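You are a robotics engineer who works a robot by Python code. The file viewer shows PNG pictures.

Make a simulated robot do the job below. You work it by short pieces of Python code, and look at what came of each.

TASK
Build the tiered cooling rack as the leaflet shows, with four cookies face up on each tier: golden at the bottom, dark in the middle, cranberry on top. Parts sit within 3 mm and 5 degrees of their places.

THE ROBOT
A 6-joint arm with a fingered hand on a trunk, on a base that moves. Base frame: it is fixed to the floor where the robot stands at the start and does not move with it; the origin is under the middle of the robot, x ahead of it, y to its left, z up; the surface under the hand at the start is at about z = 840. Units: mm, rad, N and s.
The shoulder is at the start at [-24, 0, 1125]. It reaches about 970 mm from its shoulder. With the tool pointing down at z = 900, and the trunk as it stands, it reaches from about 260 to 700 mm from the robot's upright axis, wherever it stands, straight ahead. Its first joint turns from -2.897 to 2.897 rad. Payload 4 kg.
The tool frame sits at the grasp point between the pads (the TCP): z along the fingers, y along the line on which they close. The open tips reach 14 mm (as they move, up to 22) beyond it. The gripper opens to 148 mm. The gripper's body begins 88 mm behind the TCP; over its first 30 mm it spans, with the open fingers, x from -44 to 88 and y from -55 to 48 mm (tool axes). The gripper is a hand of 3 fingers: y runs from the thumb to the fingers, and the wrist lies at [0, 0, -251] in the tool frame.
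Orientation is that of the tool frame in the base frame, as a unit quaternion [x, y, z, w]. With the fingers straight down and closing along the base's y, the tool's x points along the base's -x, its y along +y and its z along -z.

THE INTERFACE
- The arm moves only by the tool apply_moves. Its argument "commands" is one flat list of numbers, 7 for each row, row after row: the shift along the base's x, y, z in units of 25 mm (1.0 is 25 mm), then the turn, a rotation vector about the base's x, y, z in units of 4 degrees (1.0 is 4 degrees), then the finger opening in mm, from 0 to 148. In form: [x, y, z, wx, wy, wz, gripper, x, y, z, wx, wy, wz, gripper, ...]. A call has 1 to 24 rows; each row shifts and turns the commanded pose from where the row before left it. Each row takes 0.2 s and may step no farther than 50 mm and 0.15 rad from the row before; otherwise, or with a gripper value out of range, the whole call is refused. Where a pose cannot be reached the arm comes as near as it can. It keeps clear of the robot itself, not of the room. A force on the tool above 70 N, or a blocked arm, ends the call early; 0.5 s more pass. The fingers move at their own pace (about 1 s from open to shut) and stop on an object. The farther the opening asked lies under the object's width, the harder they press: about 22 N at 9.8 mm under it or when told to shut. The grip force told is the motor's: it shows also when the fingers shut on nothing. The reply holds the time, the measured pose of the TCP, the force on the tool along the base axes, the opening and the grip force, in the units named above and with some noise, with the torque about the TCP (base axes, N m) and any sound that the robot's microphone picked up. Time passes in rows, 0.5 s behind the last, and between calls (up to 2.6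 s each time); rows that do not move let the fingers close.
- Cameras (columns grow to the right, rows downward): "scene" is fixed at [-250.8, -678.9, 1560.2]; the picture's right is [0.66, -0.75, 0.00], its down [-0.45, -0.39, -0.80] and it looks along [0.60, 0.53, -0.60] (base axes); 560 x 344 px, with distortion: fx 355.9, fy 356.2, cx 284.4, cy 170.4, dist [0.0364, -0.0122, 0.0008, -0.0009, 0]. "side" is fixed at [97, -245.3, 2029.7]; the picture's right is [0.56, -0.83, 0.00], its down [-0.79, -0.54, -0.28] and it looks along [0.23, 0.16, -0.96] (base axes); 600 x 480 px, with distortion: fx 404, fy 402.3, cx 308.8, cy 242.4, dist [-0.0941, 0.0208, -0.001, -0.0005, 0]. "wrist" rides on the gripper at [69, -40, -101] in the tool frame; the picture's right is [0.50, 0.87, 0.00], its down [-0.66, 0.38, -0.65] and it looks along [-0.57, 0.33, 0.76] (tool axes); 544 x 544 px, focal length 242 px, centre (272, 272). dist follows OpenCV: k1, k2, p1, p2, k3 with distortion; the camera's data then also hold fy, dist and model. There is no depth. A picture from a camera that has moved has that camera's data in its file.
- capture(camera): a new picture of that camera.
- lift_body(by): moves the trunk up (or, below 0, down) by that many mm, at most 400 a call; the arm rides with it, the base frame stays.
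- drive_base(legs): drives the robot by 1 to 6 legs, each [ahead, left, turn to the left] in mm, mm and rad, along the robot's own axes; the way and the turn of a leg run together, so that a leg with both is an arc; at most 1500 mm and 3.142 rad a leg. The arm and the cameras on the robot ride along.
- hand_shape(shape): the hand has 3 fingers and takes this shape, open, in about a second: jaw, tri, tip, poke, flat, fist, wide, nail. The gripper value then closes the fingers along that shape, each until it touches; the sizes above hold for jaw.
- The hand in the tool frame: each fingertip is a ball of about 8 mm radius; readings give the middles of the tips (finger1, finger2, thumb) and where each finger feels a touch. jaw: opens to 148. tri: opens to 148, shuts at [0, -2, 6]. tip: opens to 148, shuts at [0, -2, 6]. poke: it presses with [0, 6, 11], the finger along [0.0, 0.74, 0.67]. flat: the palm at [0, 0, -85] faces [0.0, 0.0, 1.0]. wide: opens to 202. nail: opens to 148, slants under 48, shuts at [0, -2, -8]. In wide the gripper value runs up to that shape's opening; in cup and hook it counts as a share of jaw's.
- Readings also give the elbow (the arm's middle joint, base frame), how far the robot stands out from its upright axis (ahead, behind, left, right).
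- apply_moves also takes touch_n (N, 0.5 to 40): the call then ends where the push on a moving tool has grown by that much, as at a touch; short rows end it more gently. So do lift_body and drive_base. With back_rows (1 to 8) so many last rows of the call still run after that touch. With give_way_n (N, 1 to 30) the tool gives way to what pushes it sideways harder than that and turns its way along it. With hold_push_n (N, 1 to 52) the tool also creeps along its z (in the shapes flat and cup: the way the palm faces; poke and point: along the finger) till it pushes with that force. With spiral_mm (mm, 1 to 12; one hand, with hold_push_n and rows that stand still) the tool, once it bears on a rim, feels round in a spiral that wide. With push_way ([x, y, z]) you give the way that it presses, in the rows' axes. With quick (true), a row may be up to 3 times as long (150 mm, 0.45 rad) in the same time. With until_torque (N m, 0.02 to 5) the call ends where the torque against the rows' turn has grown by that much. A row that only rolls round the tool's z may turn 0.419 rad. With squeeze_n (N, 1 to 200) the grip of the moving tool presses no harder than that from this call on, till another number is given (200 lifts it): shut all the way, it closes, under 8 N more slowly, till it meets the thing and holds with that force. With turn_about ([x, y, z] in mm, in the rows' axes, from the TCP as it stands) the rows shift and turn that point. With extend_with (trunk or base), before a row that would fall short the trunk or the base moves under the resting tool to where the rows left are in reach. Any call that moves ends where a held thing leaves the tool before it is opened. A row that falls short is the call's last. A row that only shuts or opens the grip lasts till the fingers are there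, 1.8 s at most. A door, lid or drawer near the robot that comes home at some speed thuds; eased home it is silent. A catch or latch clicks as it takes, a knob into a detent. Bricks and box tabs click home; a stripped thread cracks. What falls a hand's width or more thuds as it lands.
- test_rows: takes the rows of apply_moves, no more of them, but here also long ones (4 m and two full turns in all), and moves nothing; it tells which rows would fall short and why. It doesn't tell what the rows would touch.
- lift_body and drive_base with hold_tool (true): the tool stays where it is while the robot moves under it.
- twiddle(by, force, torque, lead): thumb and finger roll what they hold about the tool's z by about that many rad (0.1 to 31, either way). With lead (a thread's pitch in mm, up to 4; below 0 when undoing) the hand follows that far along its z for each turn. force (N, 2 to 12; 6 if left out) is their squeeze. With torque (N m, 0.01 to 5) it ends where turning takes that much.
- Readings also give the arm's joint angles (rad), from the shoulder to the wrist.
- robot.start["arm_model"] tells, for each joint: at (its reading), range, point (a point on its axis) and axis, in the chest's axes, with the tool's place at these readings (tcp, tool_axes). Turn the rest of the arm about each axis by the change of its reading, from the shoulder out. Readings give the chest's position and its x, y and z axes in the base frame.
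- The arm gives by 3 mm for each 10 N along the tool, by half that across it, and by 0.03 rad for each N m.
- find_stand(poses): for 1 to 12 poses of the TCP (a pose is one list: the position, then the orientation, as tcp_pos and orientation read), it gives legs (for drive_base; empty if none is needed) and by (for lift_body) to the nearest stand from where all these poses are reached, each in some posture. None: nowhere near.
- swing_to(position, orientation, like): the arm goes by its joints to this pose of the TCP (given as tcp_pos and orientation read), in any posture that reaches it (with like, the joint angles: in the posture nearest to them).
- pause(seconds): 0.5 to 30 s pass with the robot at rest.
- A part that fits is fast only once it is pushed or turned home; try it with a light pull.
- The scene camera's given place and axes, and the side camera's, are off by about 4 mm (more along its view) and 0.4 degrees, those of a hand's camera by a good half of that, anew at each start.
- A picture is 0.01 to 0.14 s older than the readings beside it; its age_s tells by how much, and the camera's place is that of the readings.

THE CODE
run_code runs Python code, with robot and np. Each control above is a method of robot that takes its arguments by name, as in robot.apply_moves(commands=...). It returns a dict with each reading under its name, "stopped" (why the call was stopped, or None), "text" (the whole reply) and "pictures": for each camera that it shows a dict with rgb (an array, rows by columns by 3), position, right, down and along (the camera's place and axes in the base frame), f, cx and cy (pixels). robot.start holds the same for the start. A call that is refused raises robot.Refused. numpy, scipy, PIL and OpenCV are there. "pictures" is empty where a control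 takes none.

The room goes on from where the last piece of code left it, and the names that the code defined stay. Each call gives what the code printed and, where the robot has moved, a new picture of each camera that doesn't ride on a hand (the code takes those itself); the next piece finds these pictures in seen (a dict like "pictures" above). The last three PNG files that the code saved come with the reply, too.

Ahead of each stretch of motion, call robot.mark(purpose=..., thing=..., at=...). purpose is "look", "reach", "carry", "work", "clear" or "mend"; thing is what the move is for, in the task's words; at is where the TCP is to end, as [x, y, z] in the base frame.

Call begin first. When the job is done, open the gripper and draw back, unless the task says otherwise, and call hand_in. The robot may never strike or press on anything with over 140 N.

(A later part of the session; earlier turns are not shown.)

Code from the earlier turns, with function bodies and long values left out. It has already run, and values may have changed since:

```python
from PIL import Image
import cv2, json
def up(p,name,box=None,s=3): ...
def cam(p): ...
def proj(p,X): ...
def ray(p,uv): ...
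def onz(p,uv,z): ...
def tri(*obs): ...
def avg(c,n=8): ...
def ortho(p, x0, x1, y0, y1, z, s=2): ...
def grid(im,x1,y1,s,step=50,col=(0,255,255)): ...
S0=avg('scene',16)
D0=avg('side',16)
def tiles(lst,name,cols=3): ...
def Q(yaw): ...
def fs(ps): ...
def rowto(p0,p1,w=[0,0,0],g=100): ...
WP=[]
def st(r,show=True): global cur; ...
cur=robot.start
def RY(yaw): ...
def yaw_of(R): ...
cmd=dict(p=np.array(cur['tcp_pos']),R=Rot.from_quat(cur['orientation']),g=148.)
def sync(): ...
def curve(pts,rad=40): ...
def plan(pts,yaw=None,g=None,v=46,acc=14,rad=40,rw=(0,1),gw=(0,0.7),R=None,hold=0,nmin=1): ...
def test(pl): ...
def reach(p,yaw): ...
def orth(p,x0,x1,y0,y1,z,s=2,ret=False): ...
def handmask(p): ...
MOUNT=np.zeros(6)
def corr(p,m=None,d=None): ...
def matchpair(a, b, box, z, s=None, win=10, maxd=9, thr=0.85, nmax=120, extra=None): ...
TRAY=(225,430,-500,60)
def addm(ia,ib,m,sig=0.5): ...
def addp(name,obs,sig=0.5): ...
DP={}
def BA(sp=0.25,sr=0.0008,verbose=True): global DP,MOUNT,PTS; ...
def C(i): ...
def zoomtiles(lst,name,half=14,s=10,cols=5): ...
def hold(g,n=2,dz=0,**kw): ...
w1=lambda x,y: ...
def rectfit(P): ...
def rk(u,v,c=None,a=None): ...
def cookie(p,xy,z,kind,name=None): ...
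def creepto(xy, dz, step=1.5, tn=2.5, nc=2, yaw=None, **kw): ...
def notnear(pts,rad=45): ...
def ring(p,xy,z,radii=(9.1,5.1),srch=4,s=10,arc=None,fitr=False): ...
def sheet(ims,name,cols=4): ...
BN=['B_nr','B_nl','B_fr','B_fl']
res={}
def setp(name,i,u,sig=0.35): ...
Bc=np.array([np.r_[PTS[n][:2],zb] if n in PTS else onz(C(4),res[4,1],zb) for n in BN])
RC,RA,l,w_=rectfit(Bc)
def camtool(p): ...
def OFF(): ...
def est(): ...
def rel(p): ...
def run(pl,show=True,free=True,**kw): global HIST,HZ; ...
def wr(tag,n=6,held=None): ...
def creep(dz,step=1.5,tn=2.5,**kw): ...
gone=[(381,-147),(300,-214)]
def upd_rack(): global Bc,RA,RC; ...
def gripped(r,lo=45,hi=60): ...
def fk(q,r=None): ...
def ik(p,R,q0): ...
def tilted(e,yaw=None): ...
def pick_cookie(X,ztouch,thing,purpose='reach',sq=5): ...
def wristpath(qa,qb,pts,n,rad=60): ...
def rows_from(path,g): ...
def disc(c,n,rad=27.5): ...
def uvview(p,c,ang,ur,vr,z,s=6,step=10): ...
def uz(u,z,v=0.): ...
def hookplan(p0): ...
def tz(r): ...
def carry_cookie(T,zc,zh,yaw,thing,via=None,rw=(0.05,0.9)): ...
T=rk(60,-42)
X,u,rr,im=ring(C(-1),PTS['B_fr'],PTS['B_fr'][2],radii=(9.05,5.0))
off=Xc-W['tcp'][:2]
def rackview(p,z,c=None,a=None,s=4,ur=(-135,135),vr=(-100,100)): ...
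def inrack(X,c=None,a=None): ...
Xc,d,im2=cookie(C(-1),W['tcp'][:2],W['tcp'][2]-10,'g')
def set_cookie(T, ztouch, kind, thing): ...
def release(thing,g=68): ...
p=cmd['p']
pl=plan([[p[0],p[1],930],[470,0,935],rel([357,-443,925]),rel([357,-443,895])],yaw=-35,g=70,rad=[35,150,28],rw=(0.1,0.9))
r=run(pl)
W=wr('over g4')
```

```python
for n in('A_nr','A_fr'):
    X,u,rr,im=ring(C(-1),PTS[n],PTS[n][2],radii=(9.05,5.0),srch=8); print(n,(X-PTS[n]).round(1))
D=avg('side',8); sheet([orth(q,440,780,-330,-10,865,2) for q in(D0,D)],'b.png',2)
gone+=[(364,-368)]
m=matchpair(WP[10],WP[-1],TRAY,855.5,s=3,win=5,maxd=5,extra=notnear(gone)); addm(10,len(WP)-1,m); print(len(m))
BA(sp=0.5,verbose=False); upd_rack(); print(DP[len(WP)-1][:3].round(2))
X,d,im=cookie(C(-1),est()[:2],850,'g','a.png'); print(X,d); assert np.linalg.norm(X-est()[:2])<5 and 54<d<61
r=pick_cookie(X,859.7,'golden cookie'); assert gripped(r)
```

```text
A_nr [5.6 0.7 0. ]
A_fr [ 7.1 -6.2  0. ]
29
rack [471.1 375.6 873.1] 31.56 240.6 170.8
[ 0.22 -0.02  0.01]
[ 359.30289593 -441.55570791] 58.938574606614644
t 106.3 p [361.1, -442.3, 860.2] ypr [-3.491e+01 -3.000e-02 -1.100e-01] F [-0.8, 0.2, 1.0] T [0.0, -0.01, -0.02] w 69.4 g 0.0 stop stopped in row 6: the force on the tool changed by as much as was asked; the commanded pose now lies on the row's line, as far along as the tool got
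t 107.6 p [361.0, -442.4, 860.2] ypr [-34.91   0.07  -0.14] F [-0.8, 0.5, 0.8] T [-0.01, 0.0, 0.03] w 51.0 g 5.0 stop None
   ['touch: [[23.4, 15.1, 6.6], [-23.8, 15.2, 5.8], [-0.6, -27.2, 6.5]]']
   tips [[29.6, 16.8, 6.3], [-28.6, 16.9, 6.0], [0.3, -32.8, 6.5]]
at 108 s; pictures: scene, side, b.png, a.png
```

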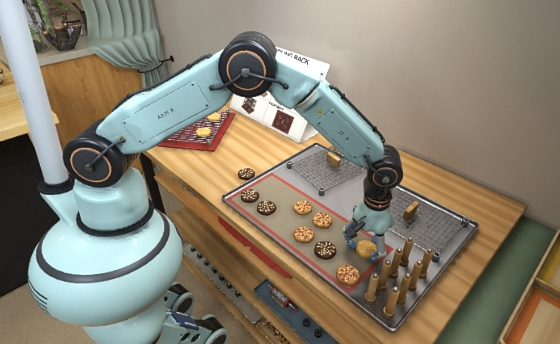

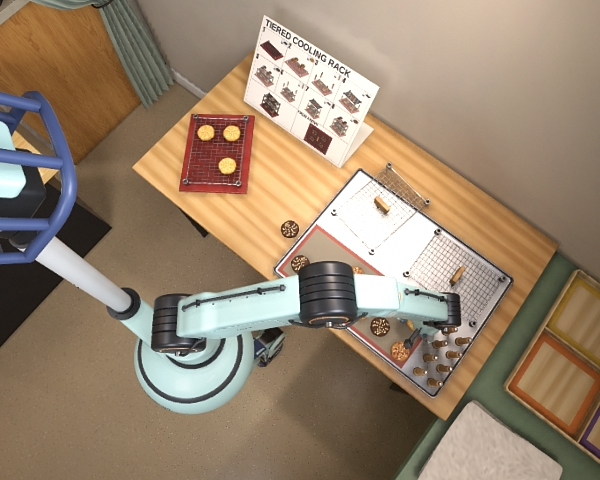

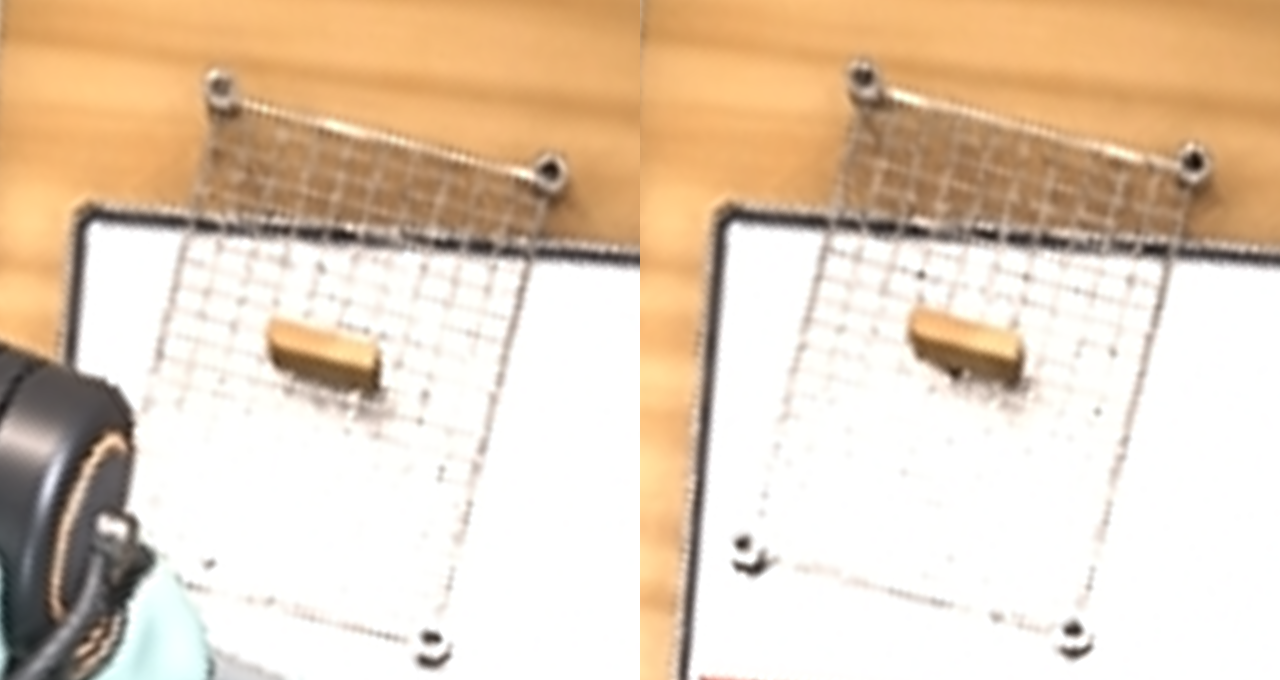

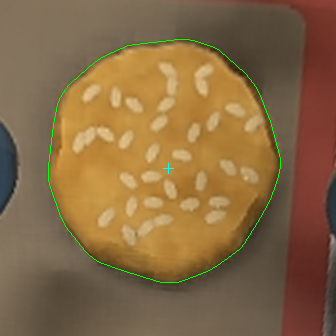

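```python
T=rk(-60,42); r=carry_cookie(T,912,900,5,'golden cookie',rw=(0.15,0.9)); assert not r['stopped']
W=wr('over P3',held=62); up(W,'w.png',s=1.5); ims=[]
setp('B_nl',4,res[4,1])
for k,n in enumerate(BN):
    u0=proj(C(-1),Bc[k]); print(n,u0.round())
    if 15<u0[0]<530 and 15<u0[1]<385:
        X,u,rr,im=ring(C(-1),Bc[k],Bc[k][2],radii=(9.05,5.0)); print(n,(X-Bc[k]).round(1),u.round(1)); ims.append(im); res[len(WP)-1,k]=u
sheet(ims,'a.png')
```

```text
touch z [6.6 5.8 6.5] [6.  5.5 6.3] 51.2
23 rows: every row is in reach
t 113.4 p [398.2, 379.9, 899.0] ypr [ 4.81  0.23 -0.1 ] F [1.2, -0.3, -0.6] T [0.02, -0.01, 0.02] w 51.1 g 5.2 stop None
   reading-est [ 0.1 -0.1 -0.7]
   ['touch: [[24.7, 13.9, 7.1], [-24.1, 15.1, 6.1], [0.0, -26.6, 7.1]]']
B_nr [-22.  90.]
B_nl [371. 116.]
B_nl [ 1.3 -0.1  0. ] [368.6 118.4]
B_fr [143. 368.]
B_fr [-2.9  4.   0. ] [147.4 368.2]
B_fl [300. 372.]
B_fl [2.6 0.5 0. ] [299.2 373.5]
at 113 s; pictures: scene, side, w.png, a.png
```

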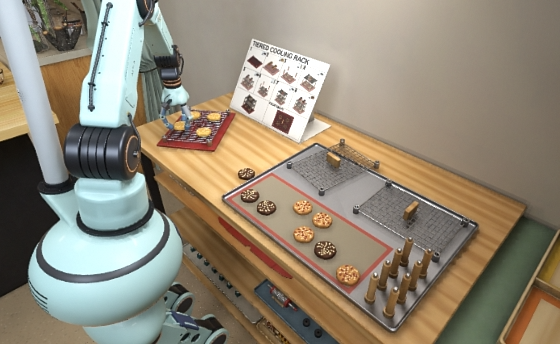

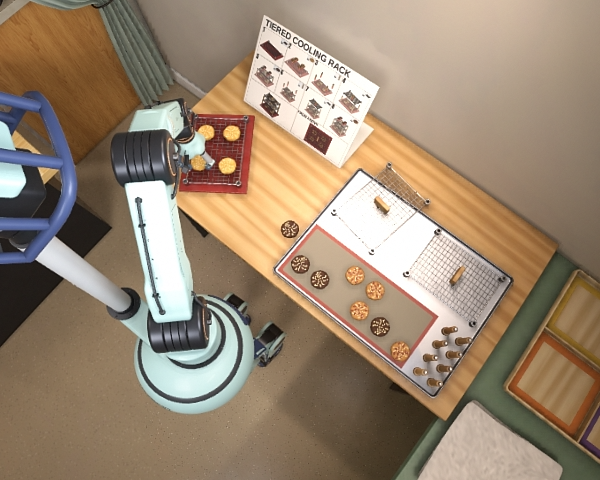

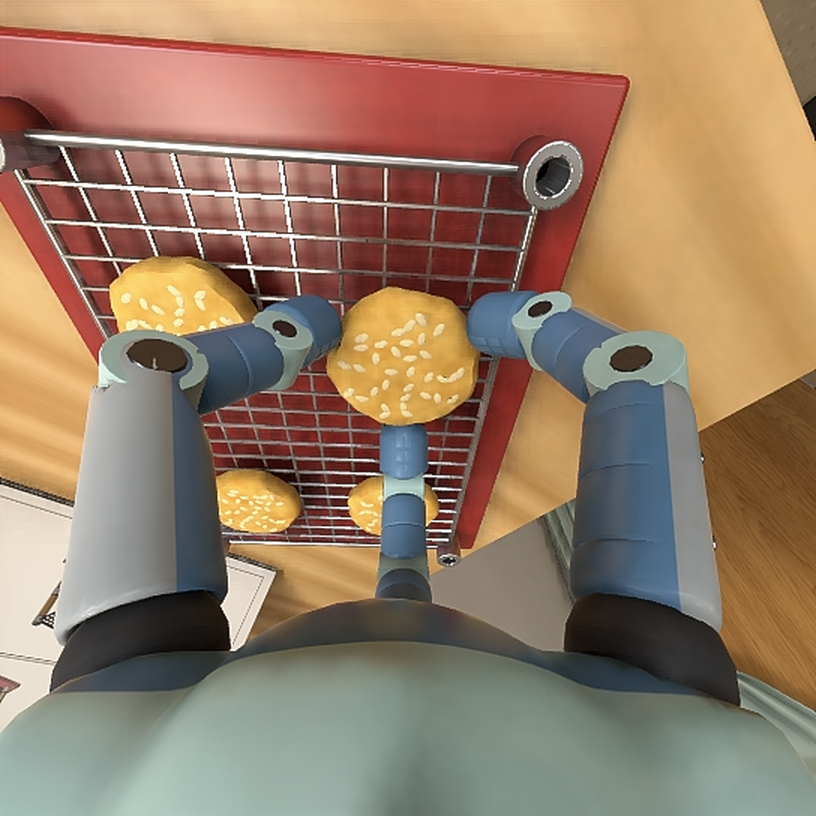

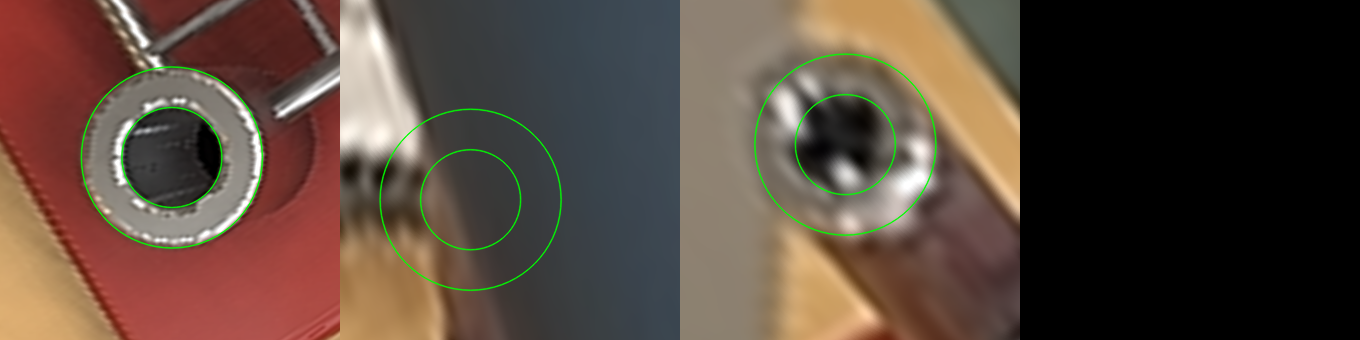

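```python
i=len(WP)-1; setp('B_nl',i,res[i,1]); setp('B_fl',i,res[i,3]); BA(sp=0.5,verbose=False); upd_rack(); print(DP[i][:3].round(2),{n:PTS[n].round(1) for n in PTS if n[0]=='B'})
r=set_cookie(rk(-60,42),879.5,'g','golden cookie')
W=wr('at P3',held=62); X,u,rr,im=ring(C(-1),PTS['B_nl'],PTS['B_nl'][2],radii=(9.05,5.0)); setp('B_nl',-1,u); BA(sp=0.5,verbose=False); upd_rack()
Xc,d,im2=cookie(C(-1),W['tcp'][:2],W['tcp'][2]-10,'g'); print('held',inrack(Xc))
sheet([rackview(C(-1),863.5),rackview(C(-1),869.5)],'a.png',2)
ig=[k for k,p in enumerate(WP) if p['tag']=='over g4'][0]; print(ig)
tiles([(WP[ig],(0,50,180,230),4),(WP[ig],(0,220,180,400),4)],'b.png',2); up(D0,'c.png',(405,315,480,395),13)
```

```text
rack [471.1 374.8 874. ] 31.66 239.4 169.6
[-0.58 -0.17 -0.03] {'B_nr': array([413.6, 239.8, 872.5]), 'B_fr': array([618. , 365.7, 873.6]), 'B_nl': array([324.6, 384.4, 874.9]), 'B_fl': array([528.1, 509.3, 875. ])}
   shift [-0.2 -2. ] 58.8
t 115.7 p [398.3, 377.8, 880.6] ypr [ 4.81  0.23 -0.1 ] F [-0.4, 0.0, 1.6] T [-0.02, 0.01, 0.02] w 51.0 g 5.1 stop stopped in row 4: the force on the tool changed by as much as was asked; the commanded pose now lies on the row's line, as far along as the tool got
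rack [471.1 374.9 873.9] 31.65 239.5 169.7
held [-59.5  40.7]
23
at 116 s; pictures: scene, side, a.png, b.png, c.png
```

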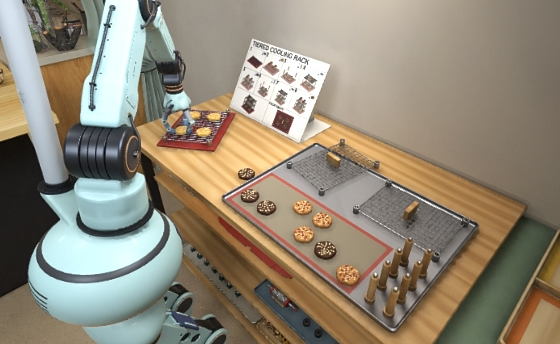

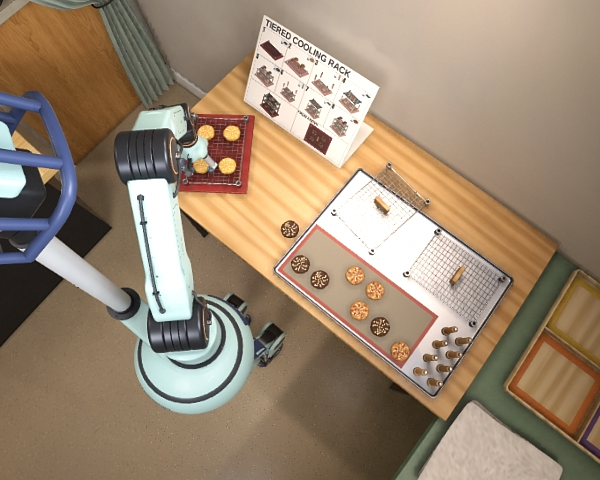

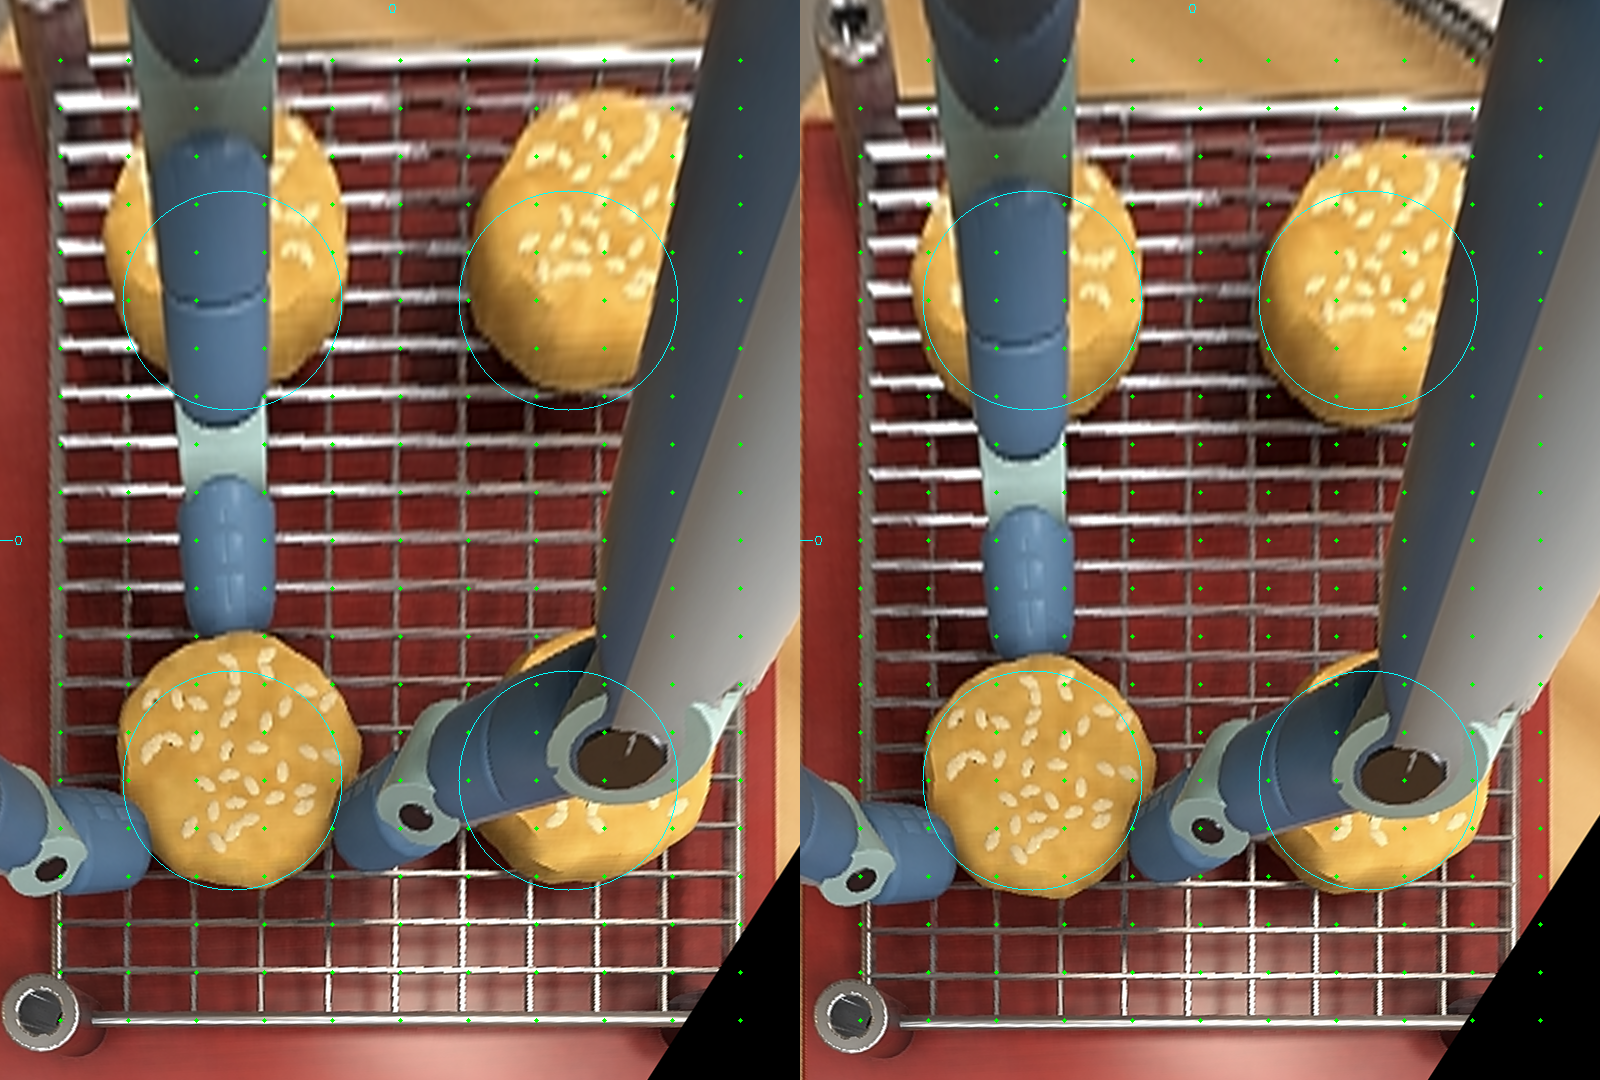

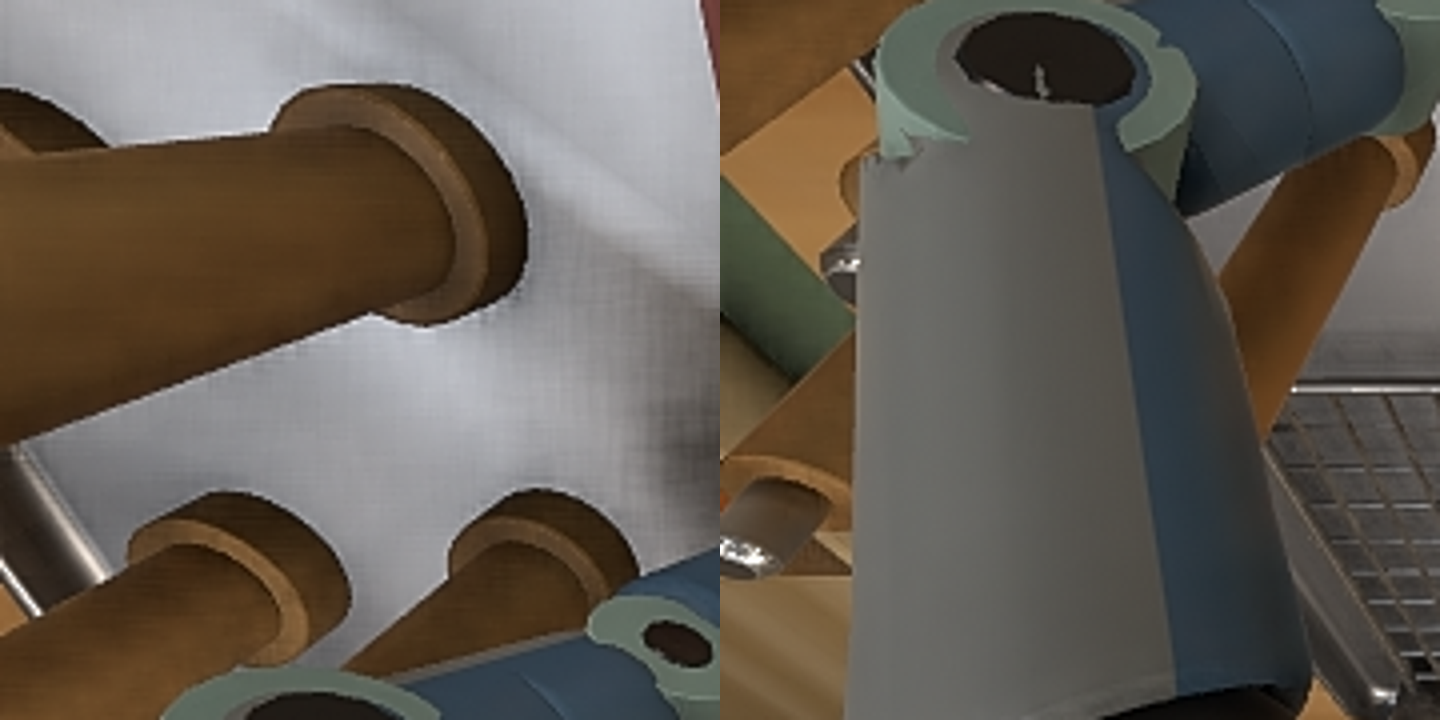

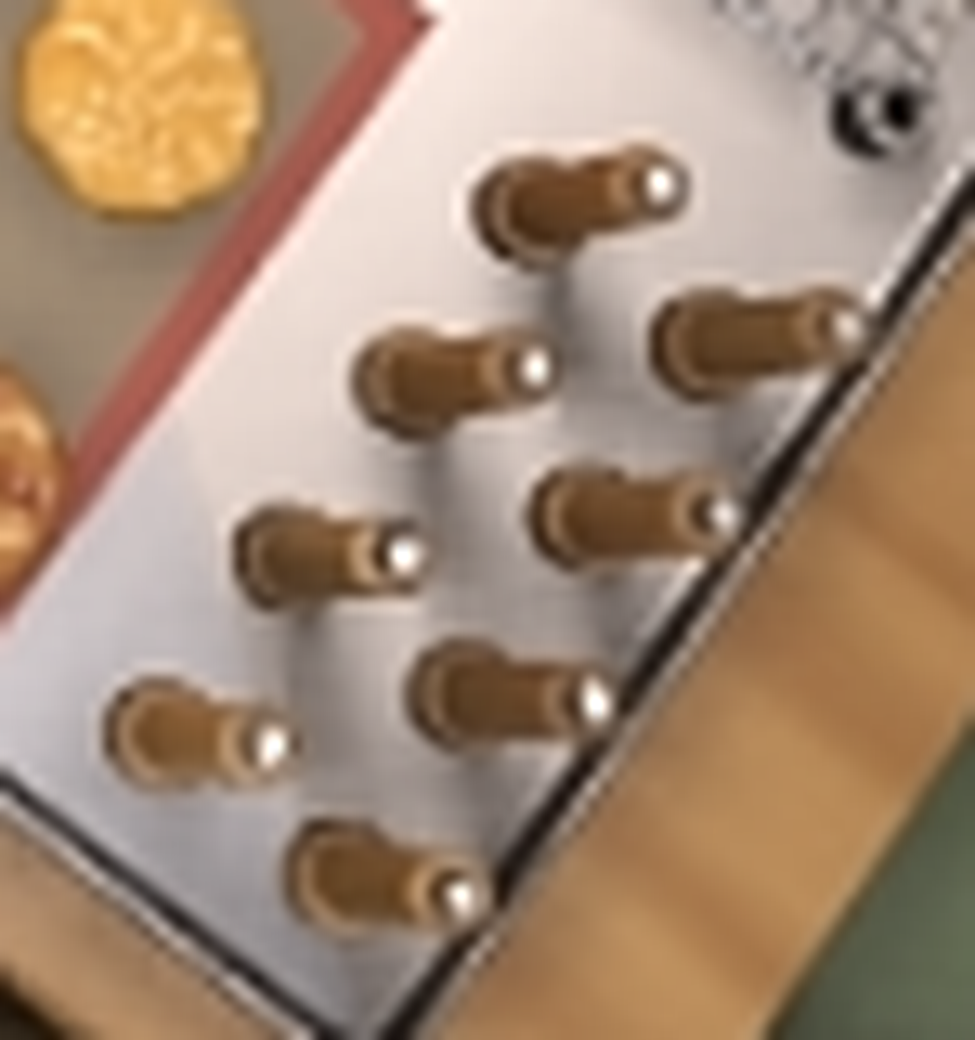

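```python
dv=np.r_[rk(0,1.8)-rk(0,0),0]
robot.mark(purpose='carry',thing='golden cookie',at=(est()+dv).tolist())
run(([list((dv*0.6+[0,0,0.4])/25)+[0,0,0,40],list((dv*0.4+[0,0,-0.3])/25)+[0,0,0,40],[0]*6+[40]],cmd['p']+dv+[0,0,0.1],cmd['R'],40.),show=False)
release('golden cookie')
Image.fromarray(grid(orth(C(23),260,410,-610,-490,853,7),410,-490,7,10)).save('a.png')
sp=[(663,150),(542,272),(415,405),(279,543),(875,277),(760,407),(637,547),(505,700)]; dp=[(660,184),(533,370),(402,553),(270,747),(845,328),(717,515),(592,703),(458,893)]
for a,b in zip(sp,dp): print(tri((S0,(350+a[0]/11,225+a[1]/11)),(D0,(405+b[0]/13,315+b[1]/13))))
print(tri((C(23),(4.5,359)),(D0,(405+660/13,315+184/13))))
```

```text
(array([ 379.27803414, -527.04030566,  934.32382957]), [5.3, 5.3])
(array([ 331.17321062, -523.24519868,  934.69585732]), [5.3, 5.3])
(array([ 284.55062073, -519.38477974,  932.89158467]), [5.1, 5.1])
(array([ 236.16950485, -515.83847746,  934.35311847]), [5.0, 5.0])
(array([ 375.16809909, -574.52255925,  934.19668519]), [5.0, 5.0])
(array([ 327.36762425, -570.69317817,  934.41543461]), [4.4, 4.4])
(array([ 280.32908867, -567.29903863,  934.25090115]), [4.5, 4.5])
(array([ 233.21973588, -563.55601605,  932.95825132]), [4.1, 4.1])
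(array([ 366.71169015, -534.17344958,  951.62669684]), [13.3, 13.3])
at 118 s; pictures: scene, side, a.png
```

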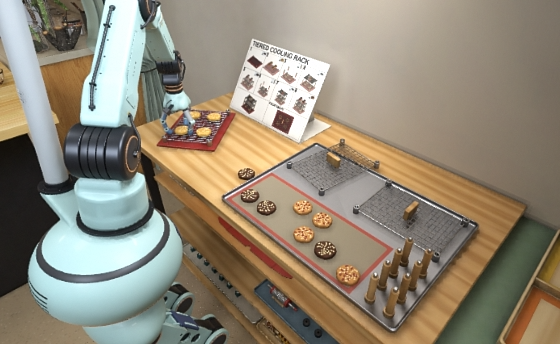

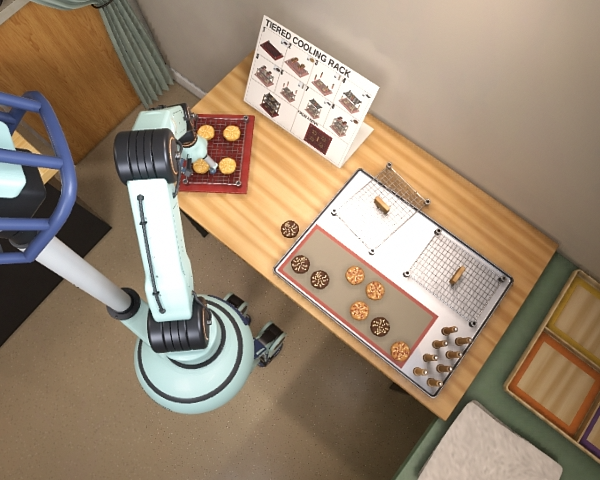

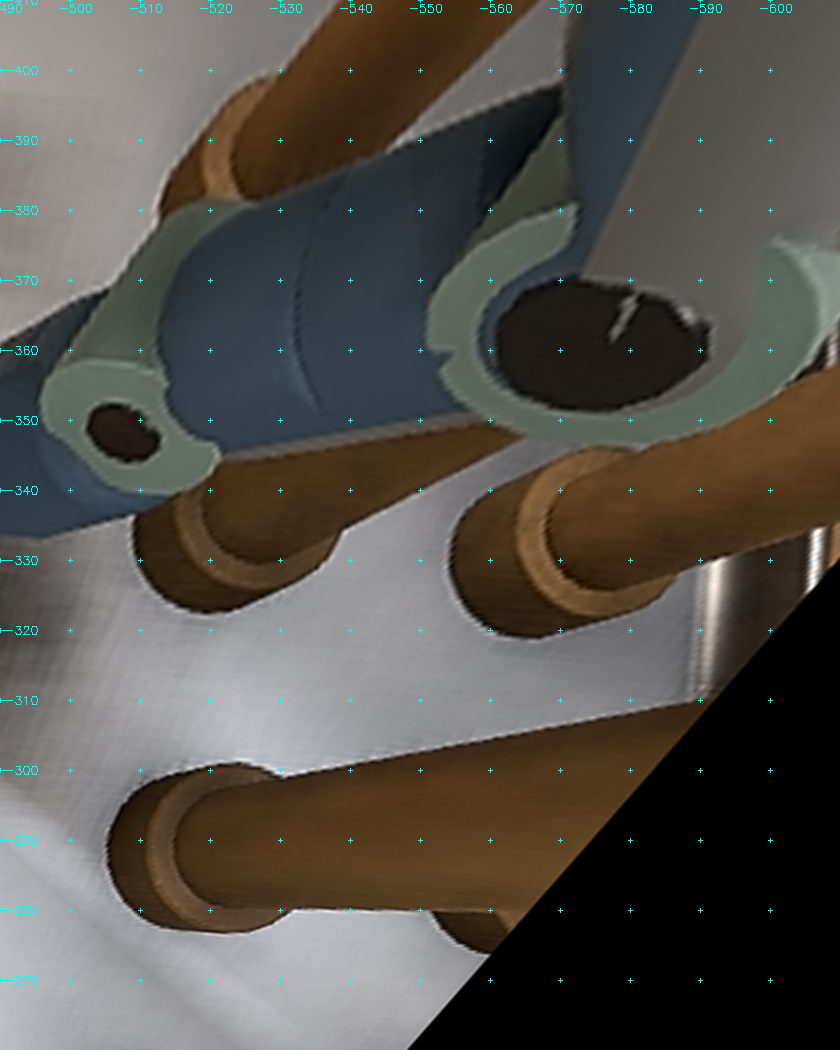

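```python
robot.mark(purpose='reach',thing='post',at=[384,-529.5,972]); p=cmd['p']
pl=plan([[p[0],p[1],935],[430,-100,985],rel([384,-529.5,992]),rel([384,-529.5,972])],yaw=-50,g=36,rad=[40,150,18],rw=(0.1,0.9),gw=(0.15,0.6)); test(pl); r=run(pl); print(r['joint angles'],r['fingertips'])
W=wr('over post1'); up(W,'w.png',s=2)
```

```text
24 rows: every row is in reach
t 123.0 p [384.1, -530.0, 972.2] ypr [-49.8    0.15   0.06] F [-0.2, -0.4, 0.6] T [0.01, 0.03, -0.01] w 35.6 g 0.1 stop None
   reading-est [ 0.1 -0.5  0.1]
[0.949, 0.967, 0.0, 0.803, 0.112, 1.299, -1.714] [[22.4, 12.7, 5.7], [-22.7, 13.8, 6.5], [0.0, -26.2, 6.6]]
at 123 s; pictures: scene, side, w.png
```

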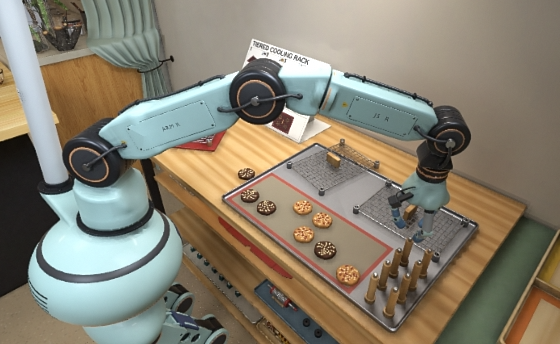

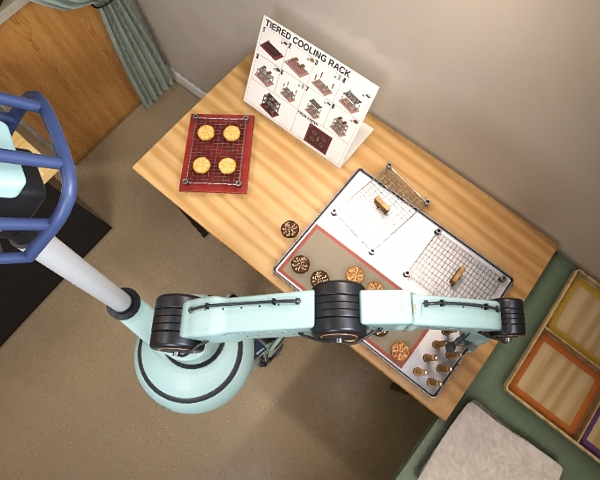

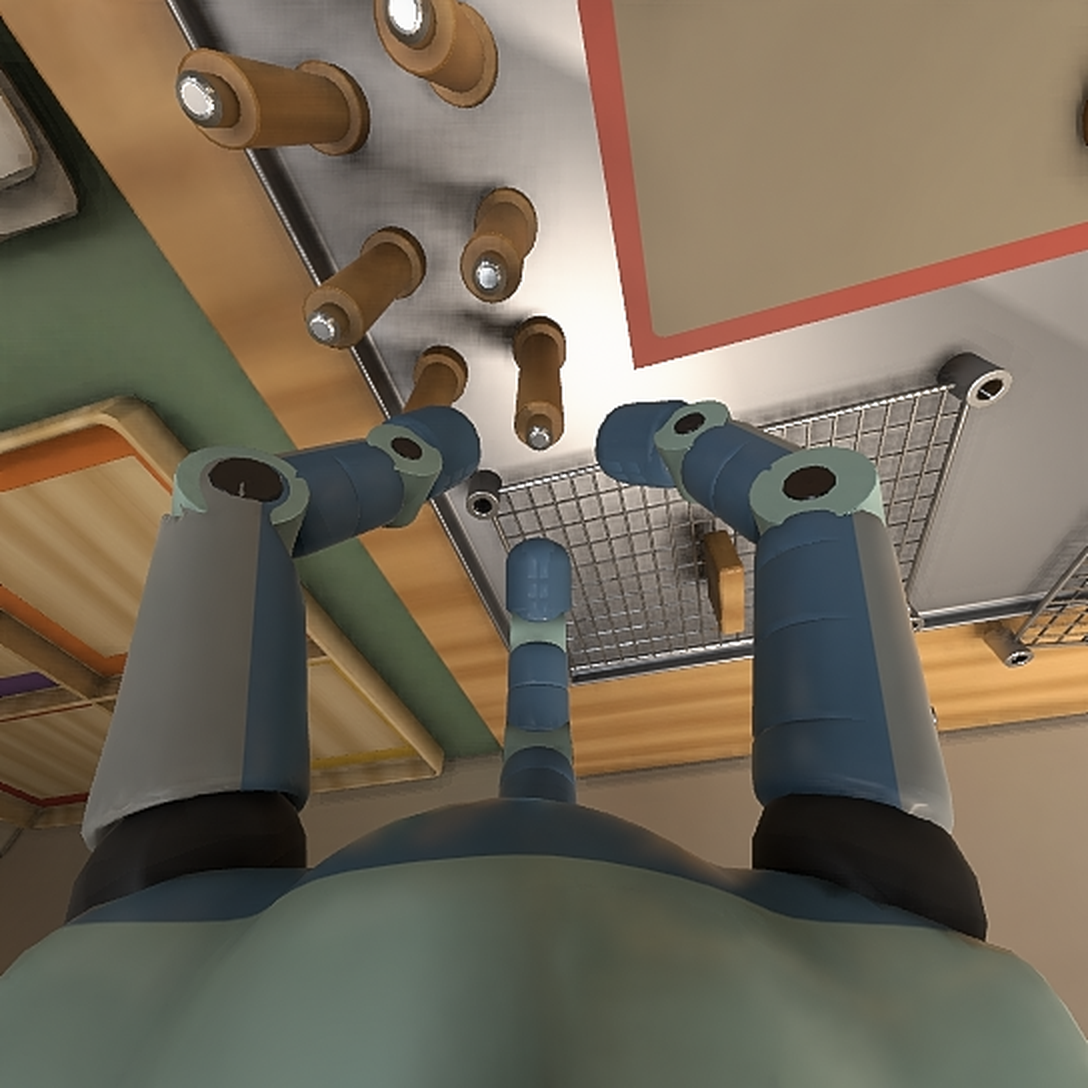

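```python
ip=len(WP)-1
up(WP[ip],'a.png',(80,0,300,240),5)
pins=[(269.3,218.8),(243.8,137.5),(161.3,163.7),(98.5,48),(202.5,7)]
for zt in(930,935,940,945): print(zt,[onz(C(ip),u,zt)[:2].round(1) for u in pins])
for zh in(853,855,857):
    sheet([grid(orth(C(ip),265,405,-600,-505,zh,6),405,-505,6,10)],'h%d.png'%zh,1)
Image.fromarray(np.hstack([grid(orth(C(ip),265,405,-600,-505,z,6),405,-505,6,10) for z in(855,927,937)])).save('b.png')
import os
for zh in(853,855,857): os.remove('h%d.png'%zh)
```

```text
930 [array([ 386.5, -530.4]), array([ 336.5, -526.4]), array([ 332.7, -576.2]), array([ 282.6, -571.9]), array([ 287.4, -522.6])]
935 [array([ 384. , -529.4]), array([ 335.7, -525.5]), array([ 332. , -573.6]), array([ 283.6, -569.5]), array([ 288.3, -521.9])]
940 [array([ 381.4, -528.4]), array([ 334.9, -524.7]), array([ 331.3, -571.1]), array([ 284.7, -567.1]), array([ 289.2, -521.2])]
945 [array([ 378.9, -527.4]), array([ 334.1, -523.9]), array([ 330.6, -568.5]), array([ 285.7, -564.7]), array([ 290.1, -520.5])]
at 123 s; pictures: a.png, b.png
```

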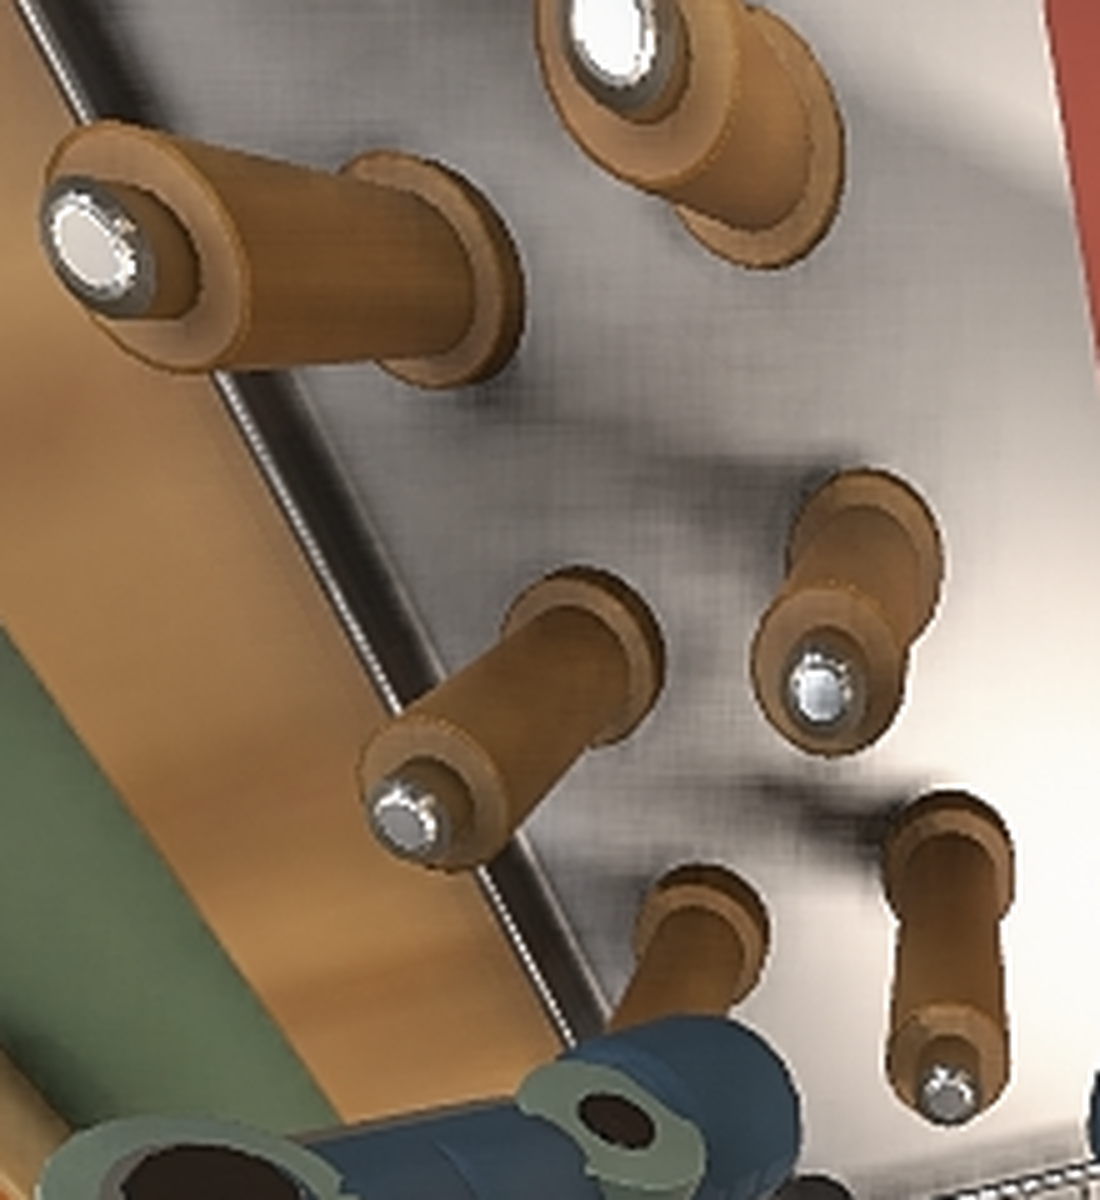

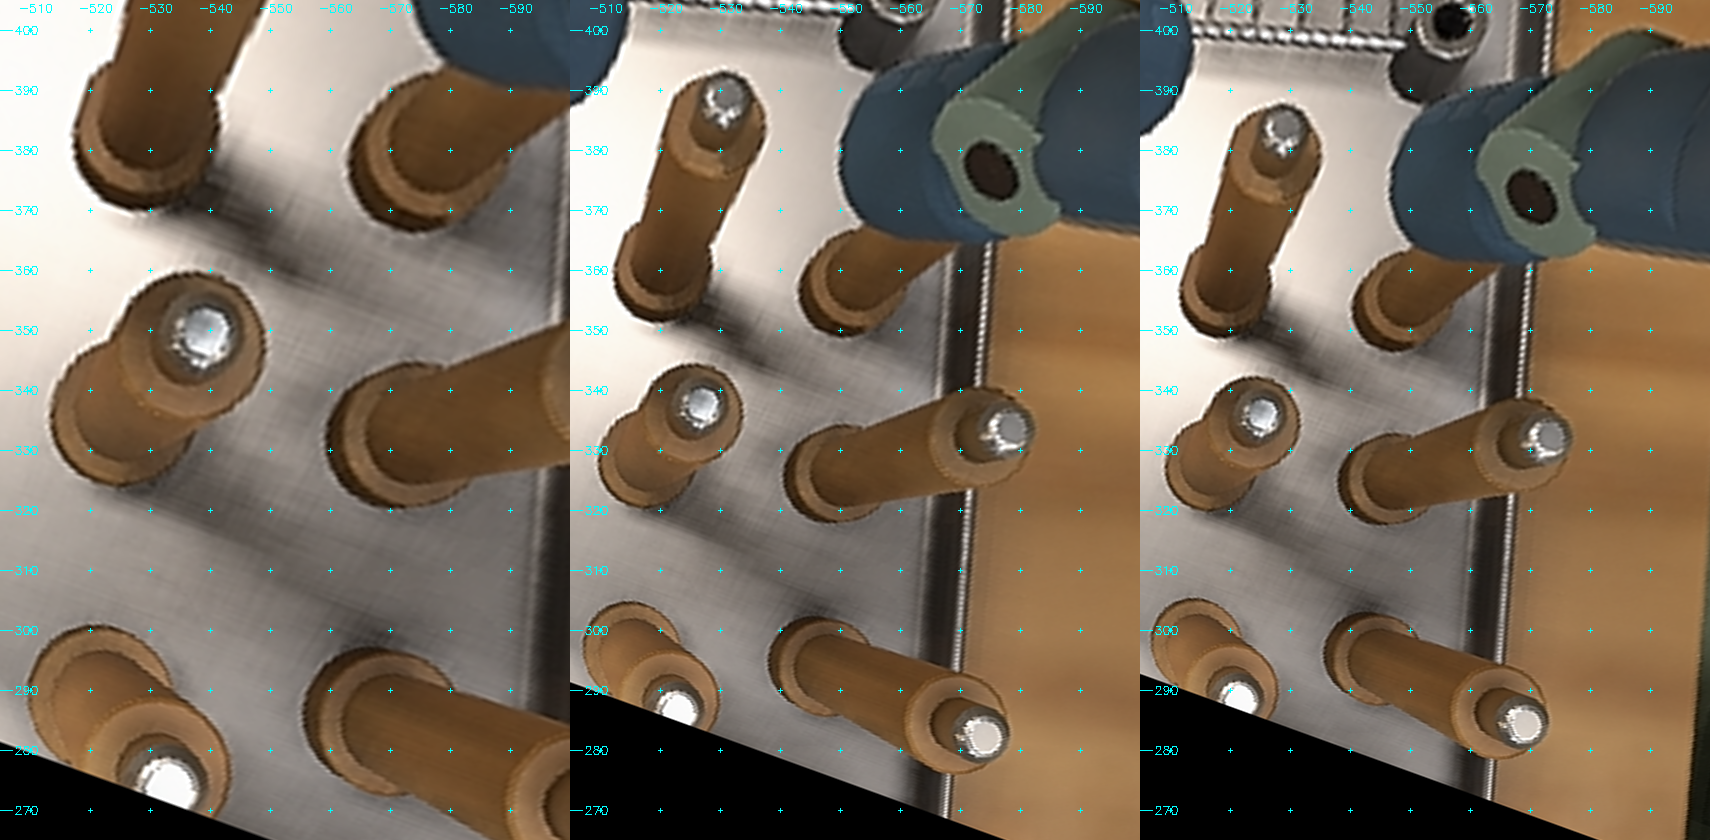

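```python
POST={(i,j):np.array([384,-529.3])+i*np.array([-47.87,3.8])+j*np.array([-3.8,-47.85]) for i in range(4) for j in range(2)}
X=POST[0,0]; robot.mark(purpose='reach',thing='post',at=[X[0],X[1],908])
run(plan([rel([X[0],X[1],940]),rel([X[0],X[1],908])],g=34,rad=10,acc=9))
Wa=wr('at post1'); 
r=hold(0,2,squeeze_n=20); print(r['fingertips'])
Wb=wr('post1 gripped'); tiles([(Wa,(190,130,350,300),5),(Wb,(190,130,350,300),5)],'a.png',2)
```

```text
t 124.2 p [383.2, -530.3, 907.1] ypr [-49.8    0.15   0.06] F [0.6, 0.2, -0.7] T [-0.01, 0.01, -0.01] w 34.7 g 0.1 stop None
   reading-est [-0.8 -0.9 -0.6]
t 125.8 p [383.4, -531.0, 907.4] ypr [-49.8    0.15   0.06] F [0.4, 0.2, -0.2] T [-0.01, 0.01, 0.02] w 13.4 g 20.2 stop None
   ['touch: [[8.8, 4.0, 5.5], [-6.2, 3.5, 5.2], [0.5, -7.5, 4.9]]']
[[12.5, 7.5, 5.0], [-11.2, 5.9, 5.2], [-0.3, -11.7, 4.7]]
at 126 s; pictures: scene, side, a.png
```

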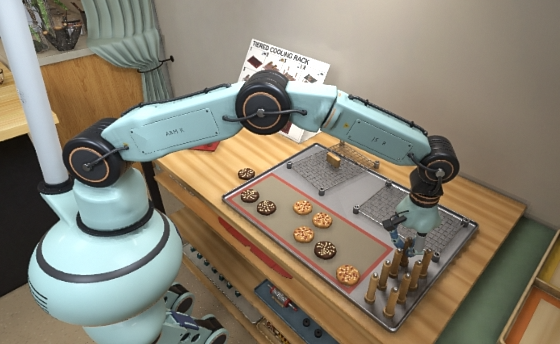

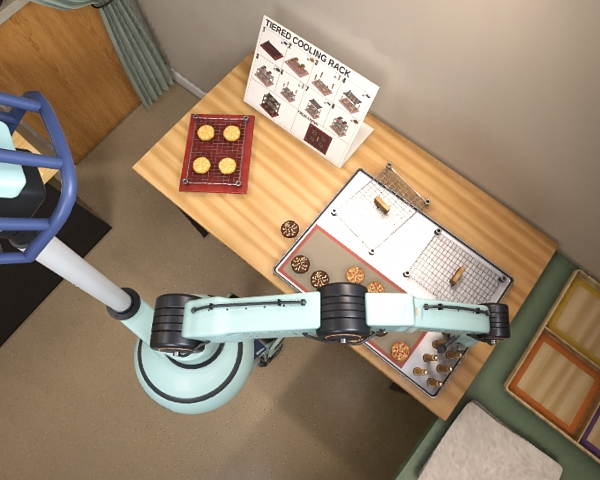

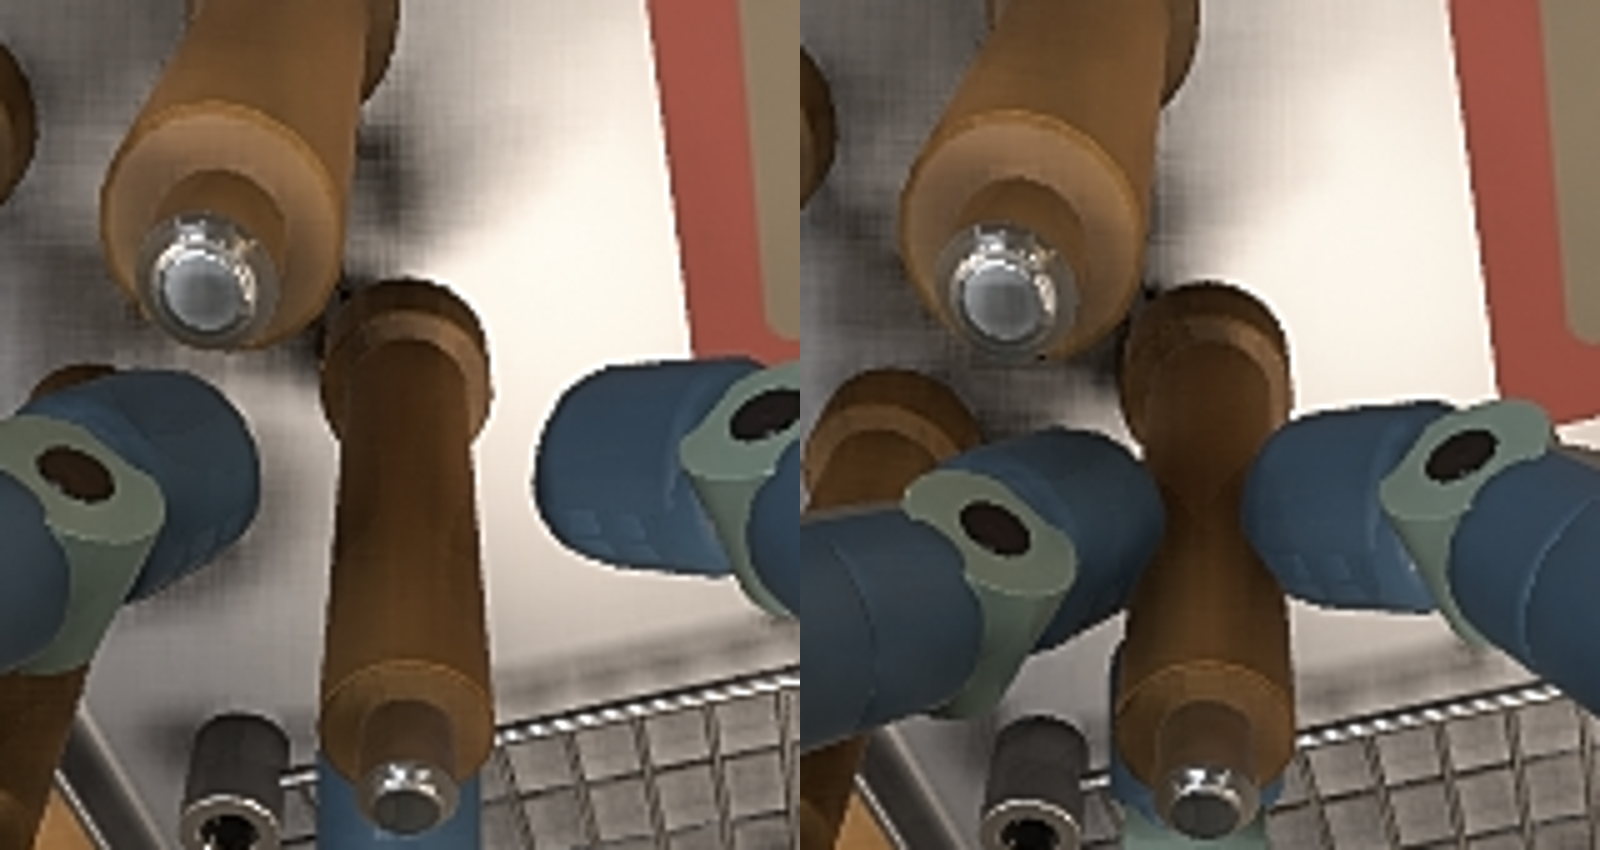

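```python
def draw_post(T):
    robot.mark(purpose='carry',thing='post',at=[float(T[0]),float(T[1]),float(T[2])+53.5])
    r=run(([[0,0,k/25,0,0,0,0] for k in(2,4,5,5)],cmd['p']+[0,0,16],cmd['R'],0.),touch_n=14); return r
T=PTS['B_nl']; r=draw_post(T); assert not r['stopped']
Wc=avg('wrist',3); up(Wc,'a.png',(190,110,350,300),5)
p=cmd['p']
pl=plan([[p[0],p[1],972],[400,-100,975],rel([T[0],T[1],975]),rel([T[0],T[1],964])],yaw=-30,rad=[35,150,10],rw=(0.15,0.9),hold=1); test(pl); r=run(pl)
W=wr('post1 over nl'); up(W,'w.png',s=2)
```

```text
t 127.0 p [385.0, -529.7, 923.8] ypr [-49.8    0.15   0.06] F [0.2, 0.1, 0.0] T [0.01, 0.0, 0.0] w 13.4 g 19.3 stop None
   reading-est [ 0.9 -0.2  0.1]
   ['touch: [[9.0, 3.8, 5.0], [-5.7, 3.2, 4.3], [0.1, -8.2, 5.3]]']
25 rows: every row is in reach
t 132.0 p [323.2, 385.9, 963.9] ypr [-30.13   0.19  -0.17] F [0.3, 0.1, 0.3] T [-0.02, 0.02, 0.0] w 13.4 g 19.8 stop None
t 132.3 p [323.0, 385.4, 964.1] ypr [-30.13   0.22  -0.06] F [-0.4, -0.2, 0.1] T [0.0, 0.03, -0.01] w 13.4 g 20.4 stop None
   reading-est [-1.3  0.6  0.1]
   ['touch: [[8.5, 5.7, 5.2], [-6.6, 4.4, 4.9], [-1.0, -6.7, 4.4]]']
at 132 s; pictures: scene, side, a.png, w.png
```

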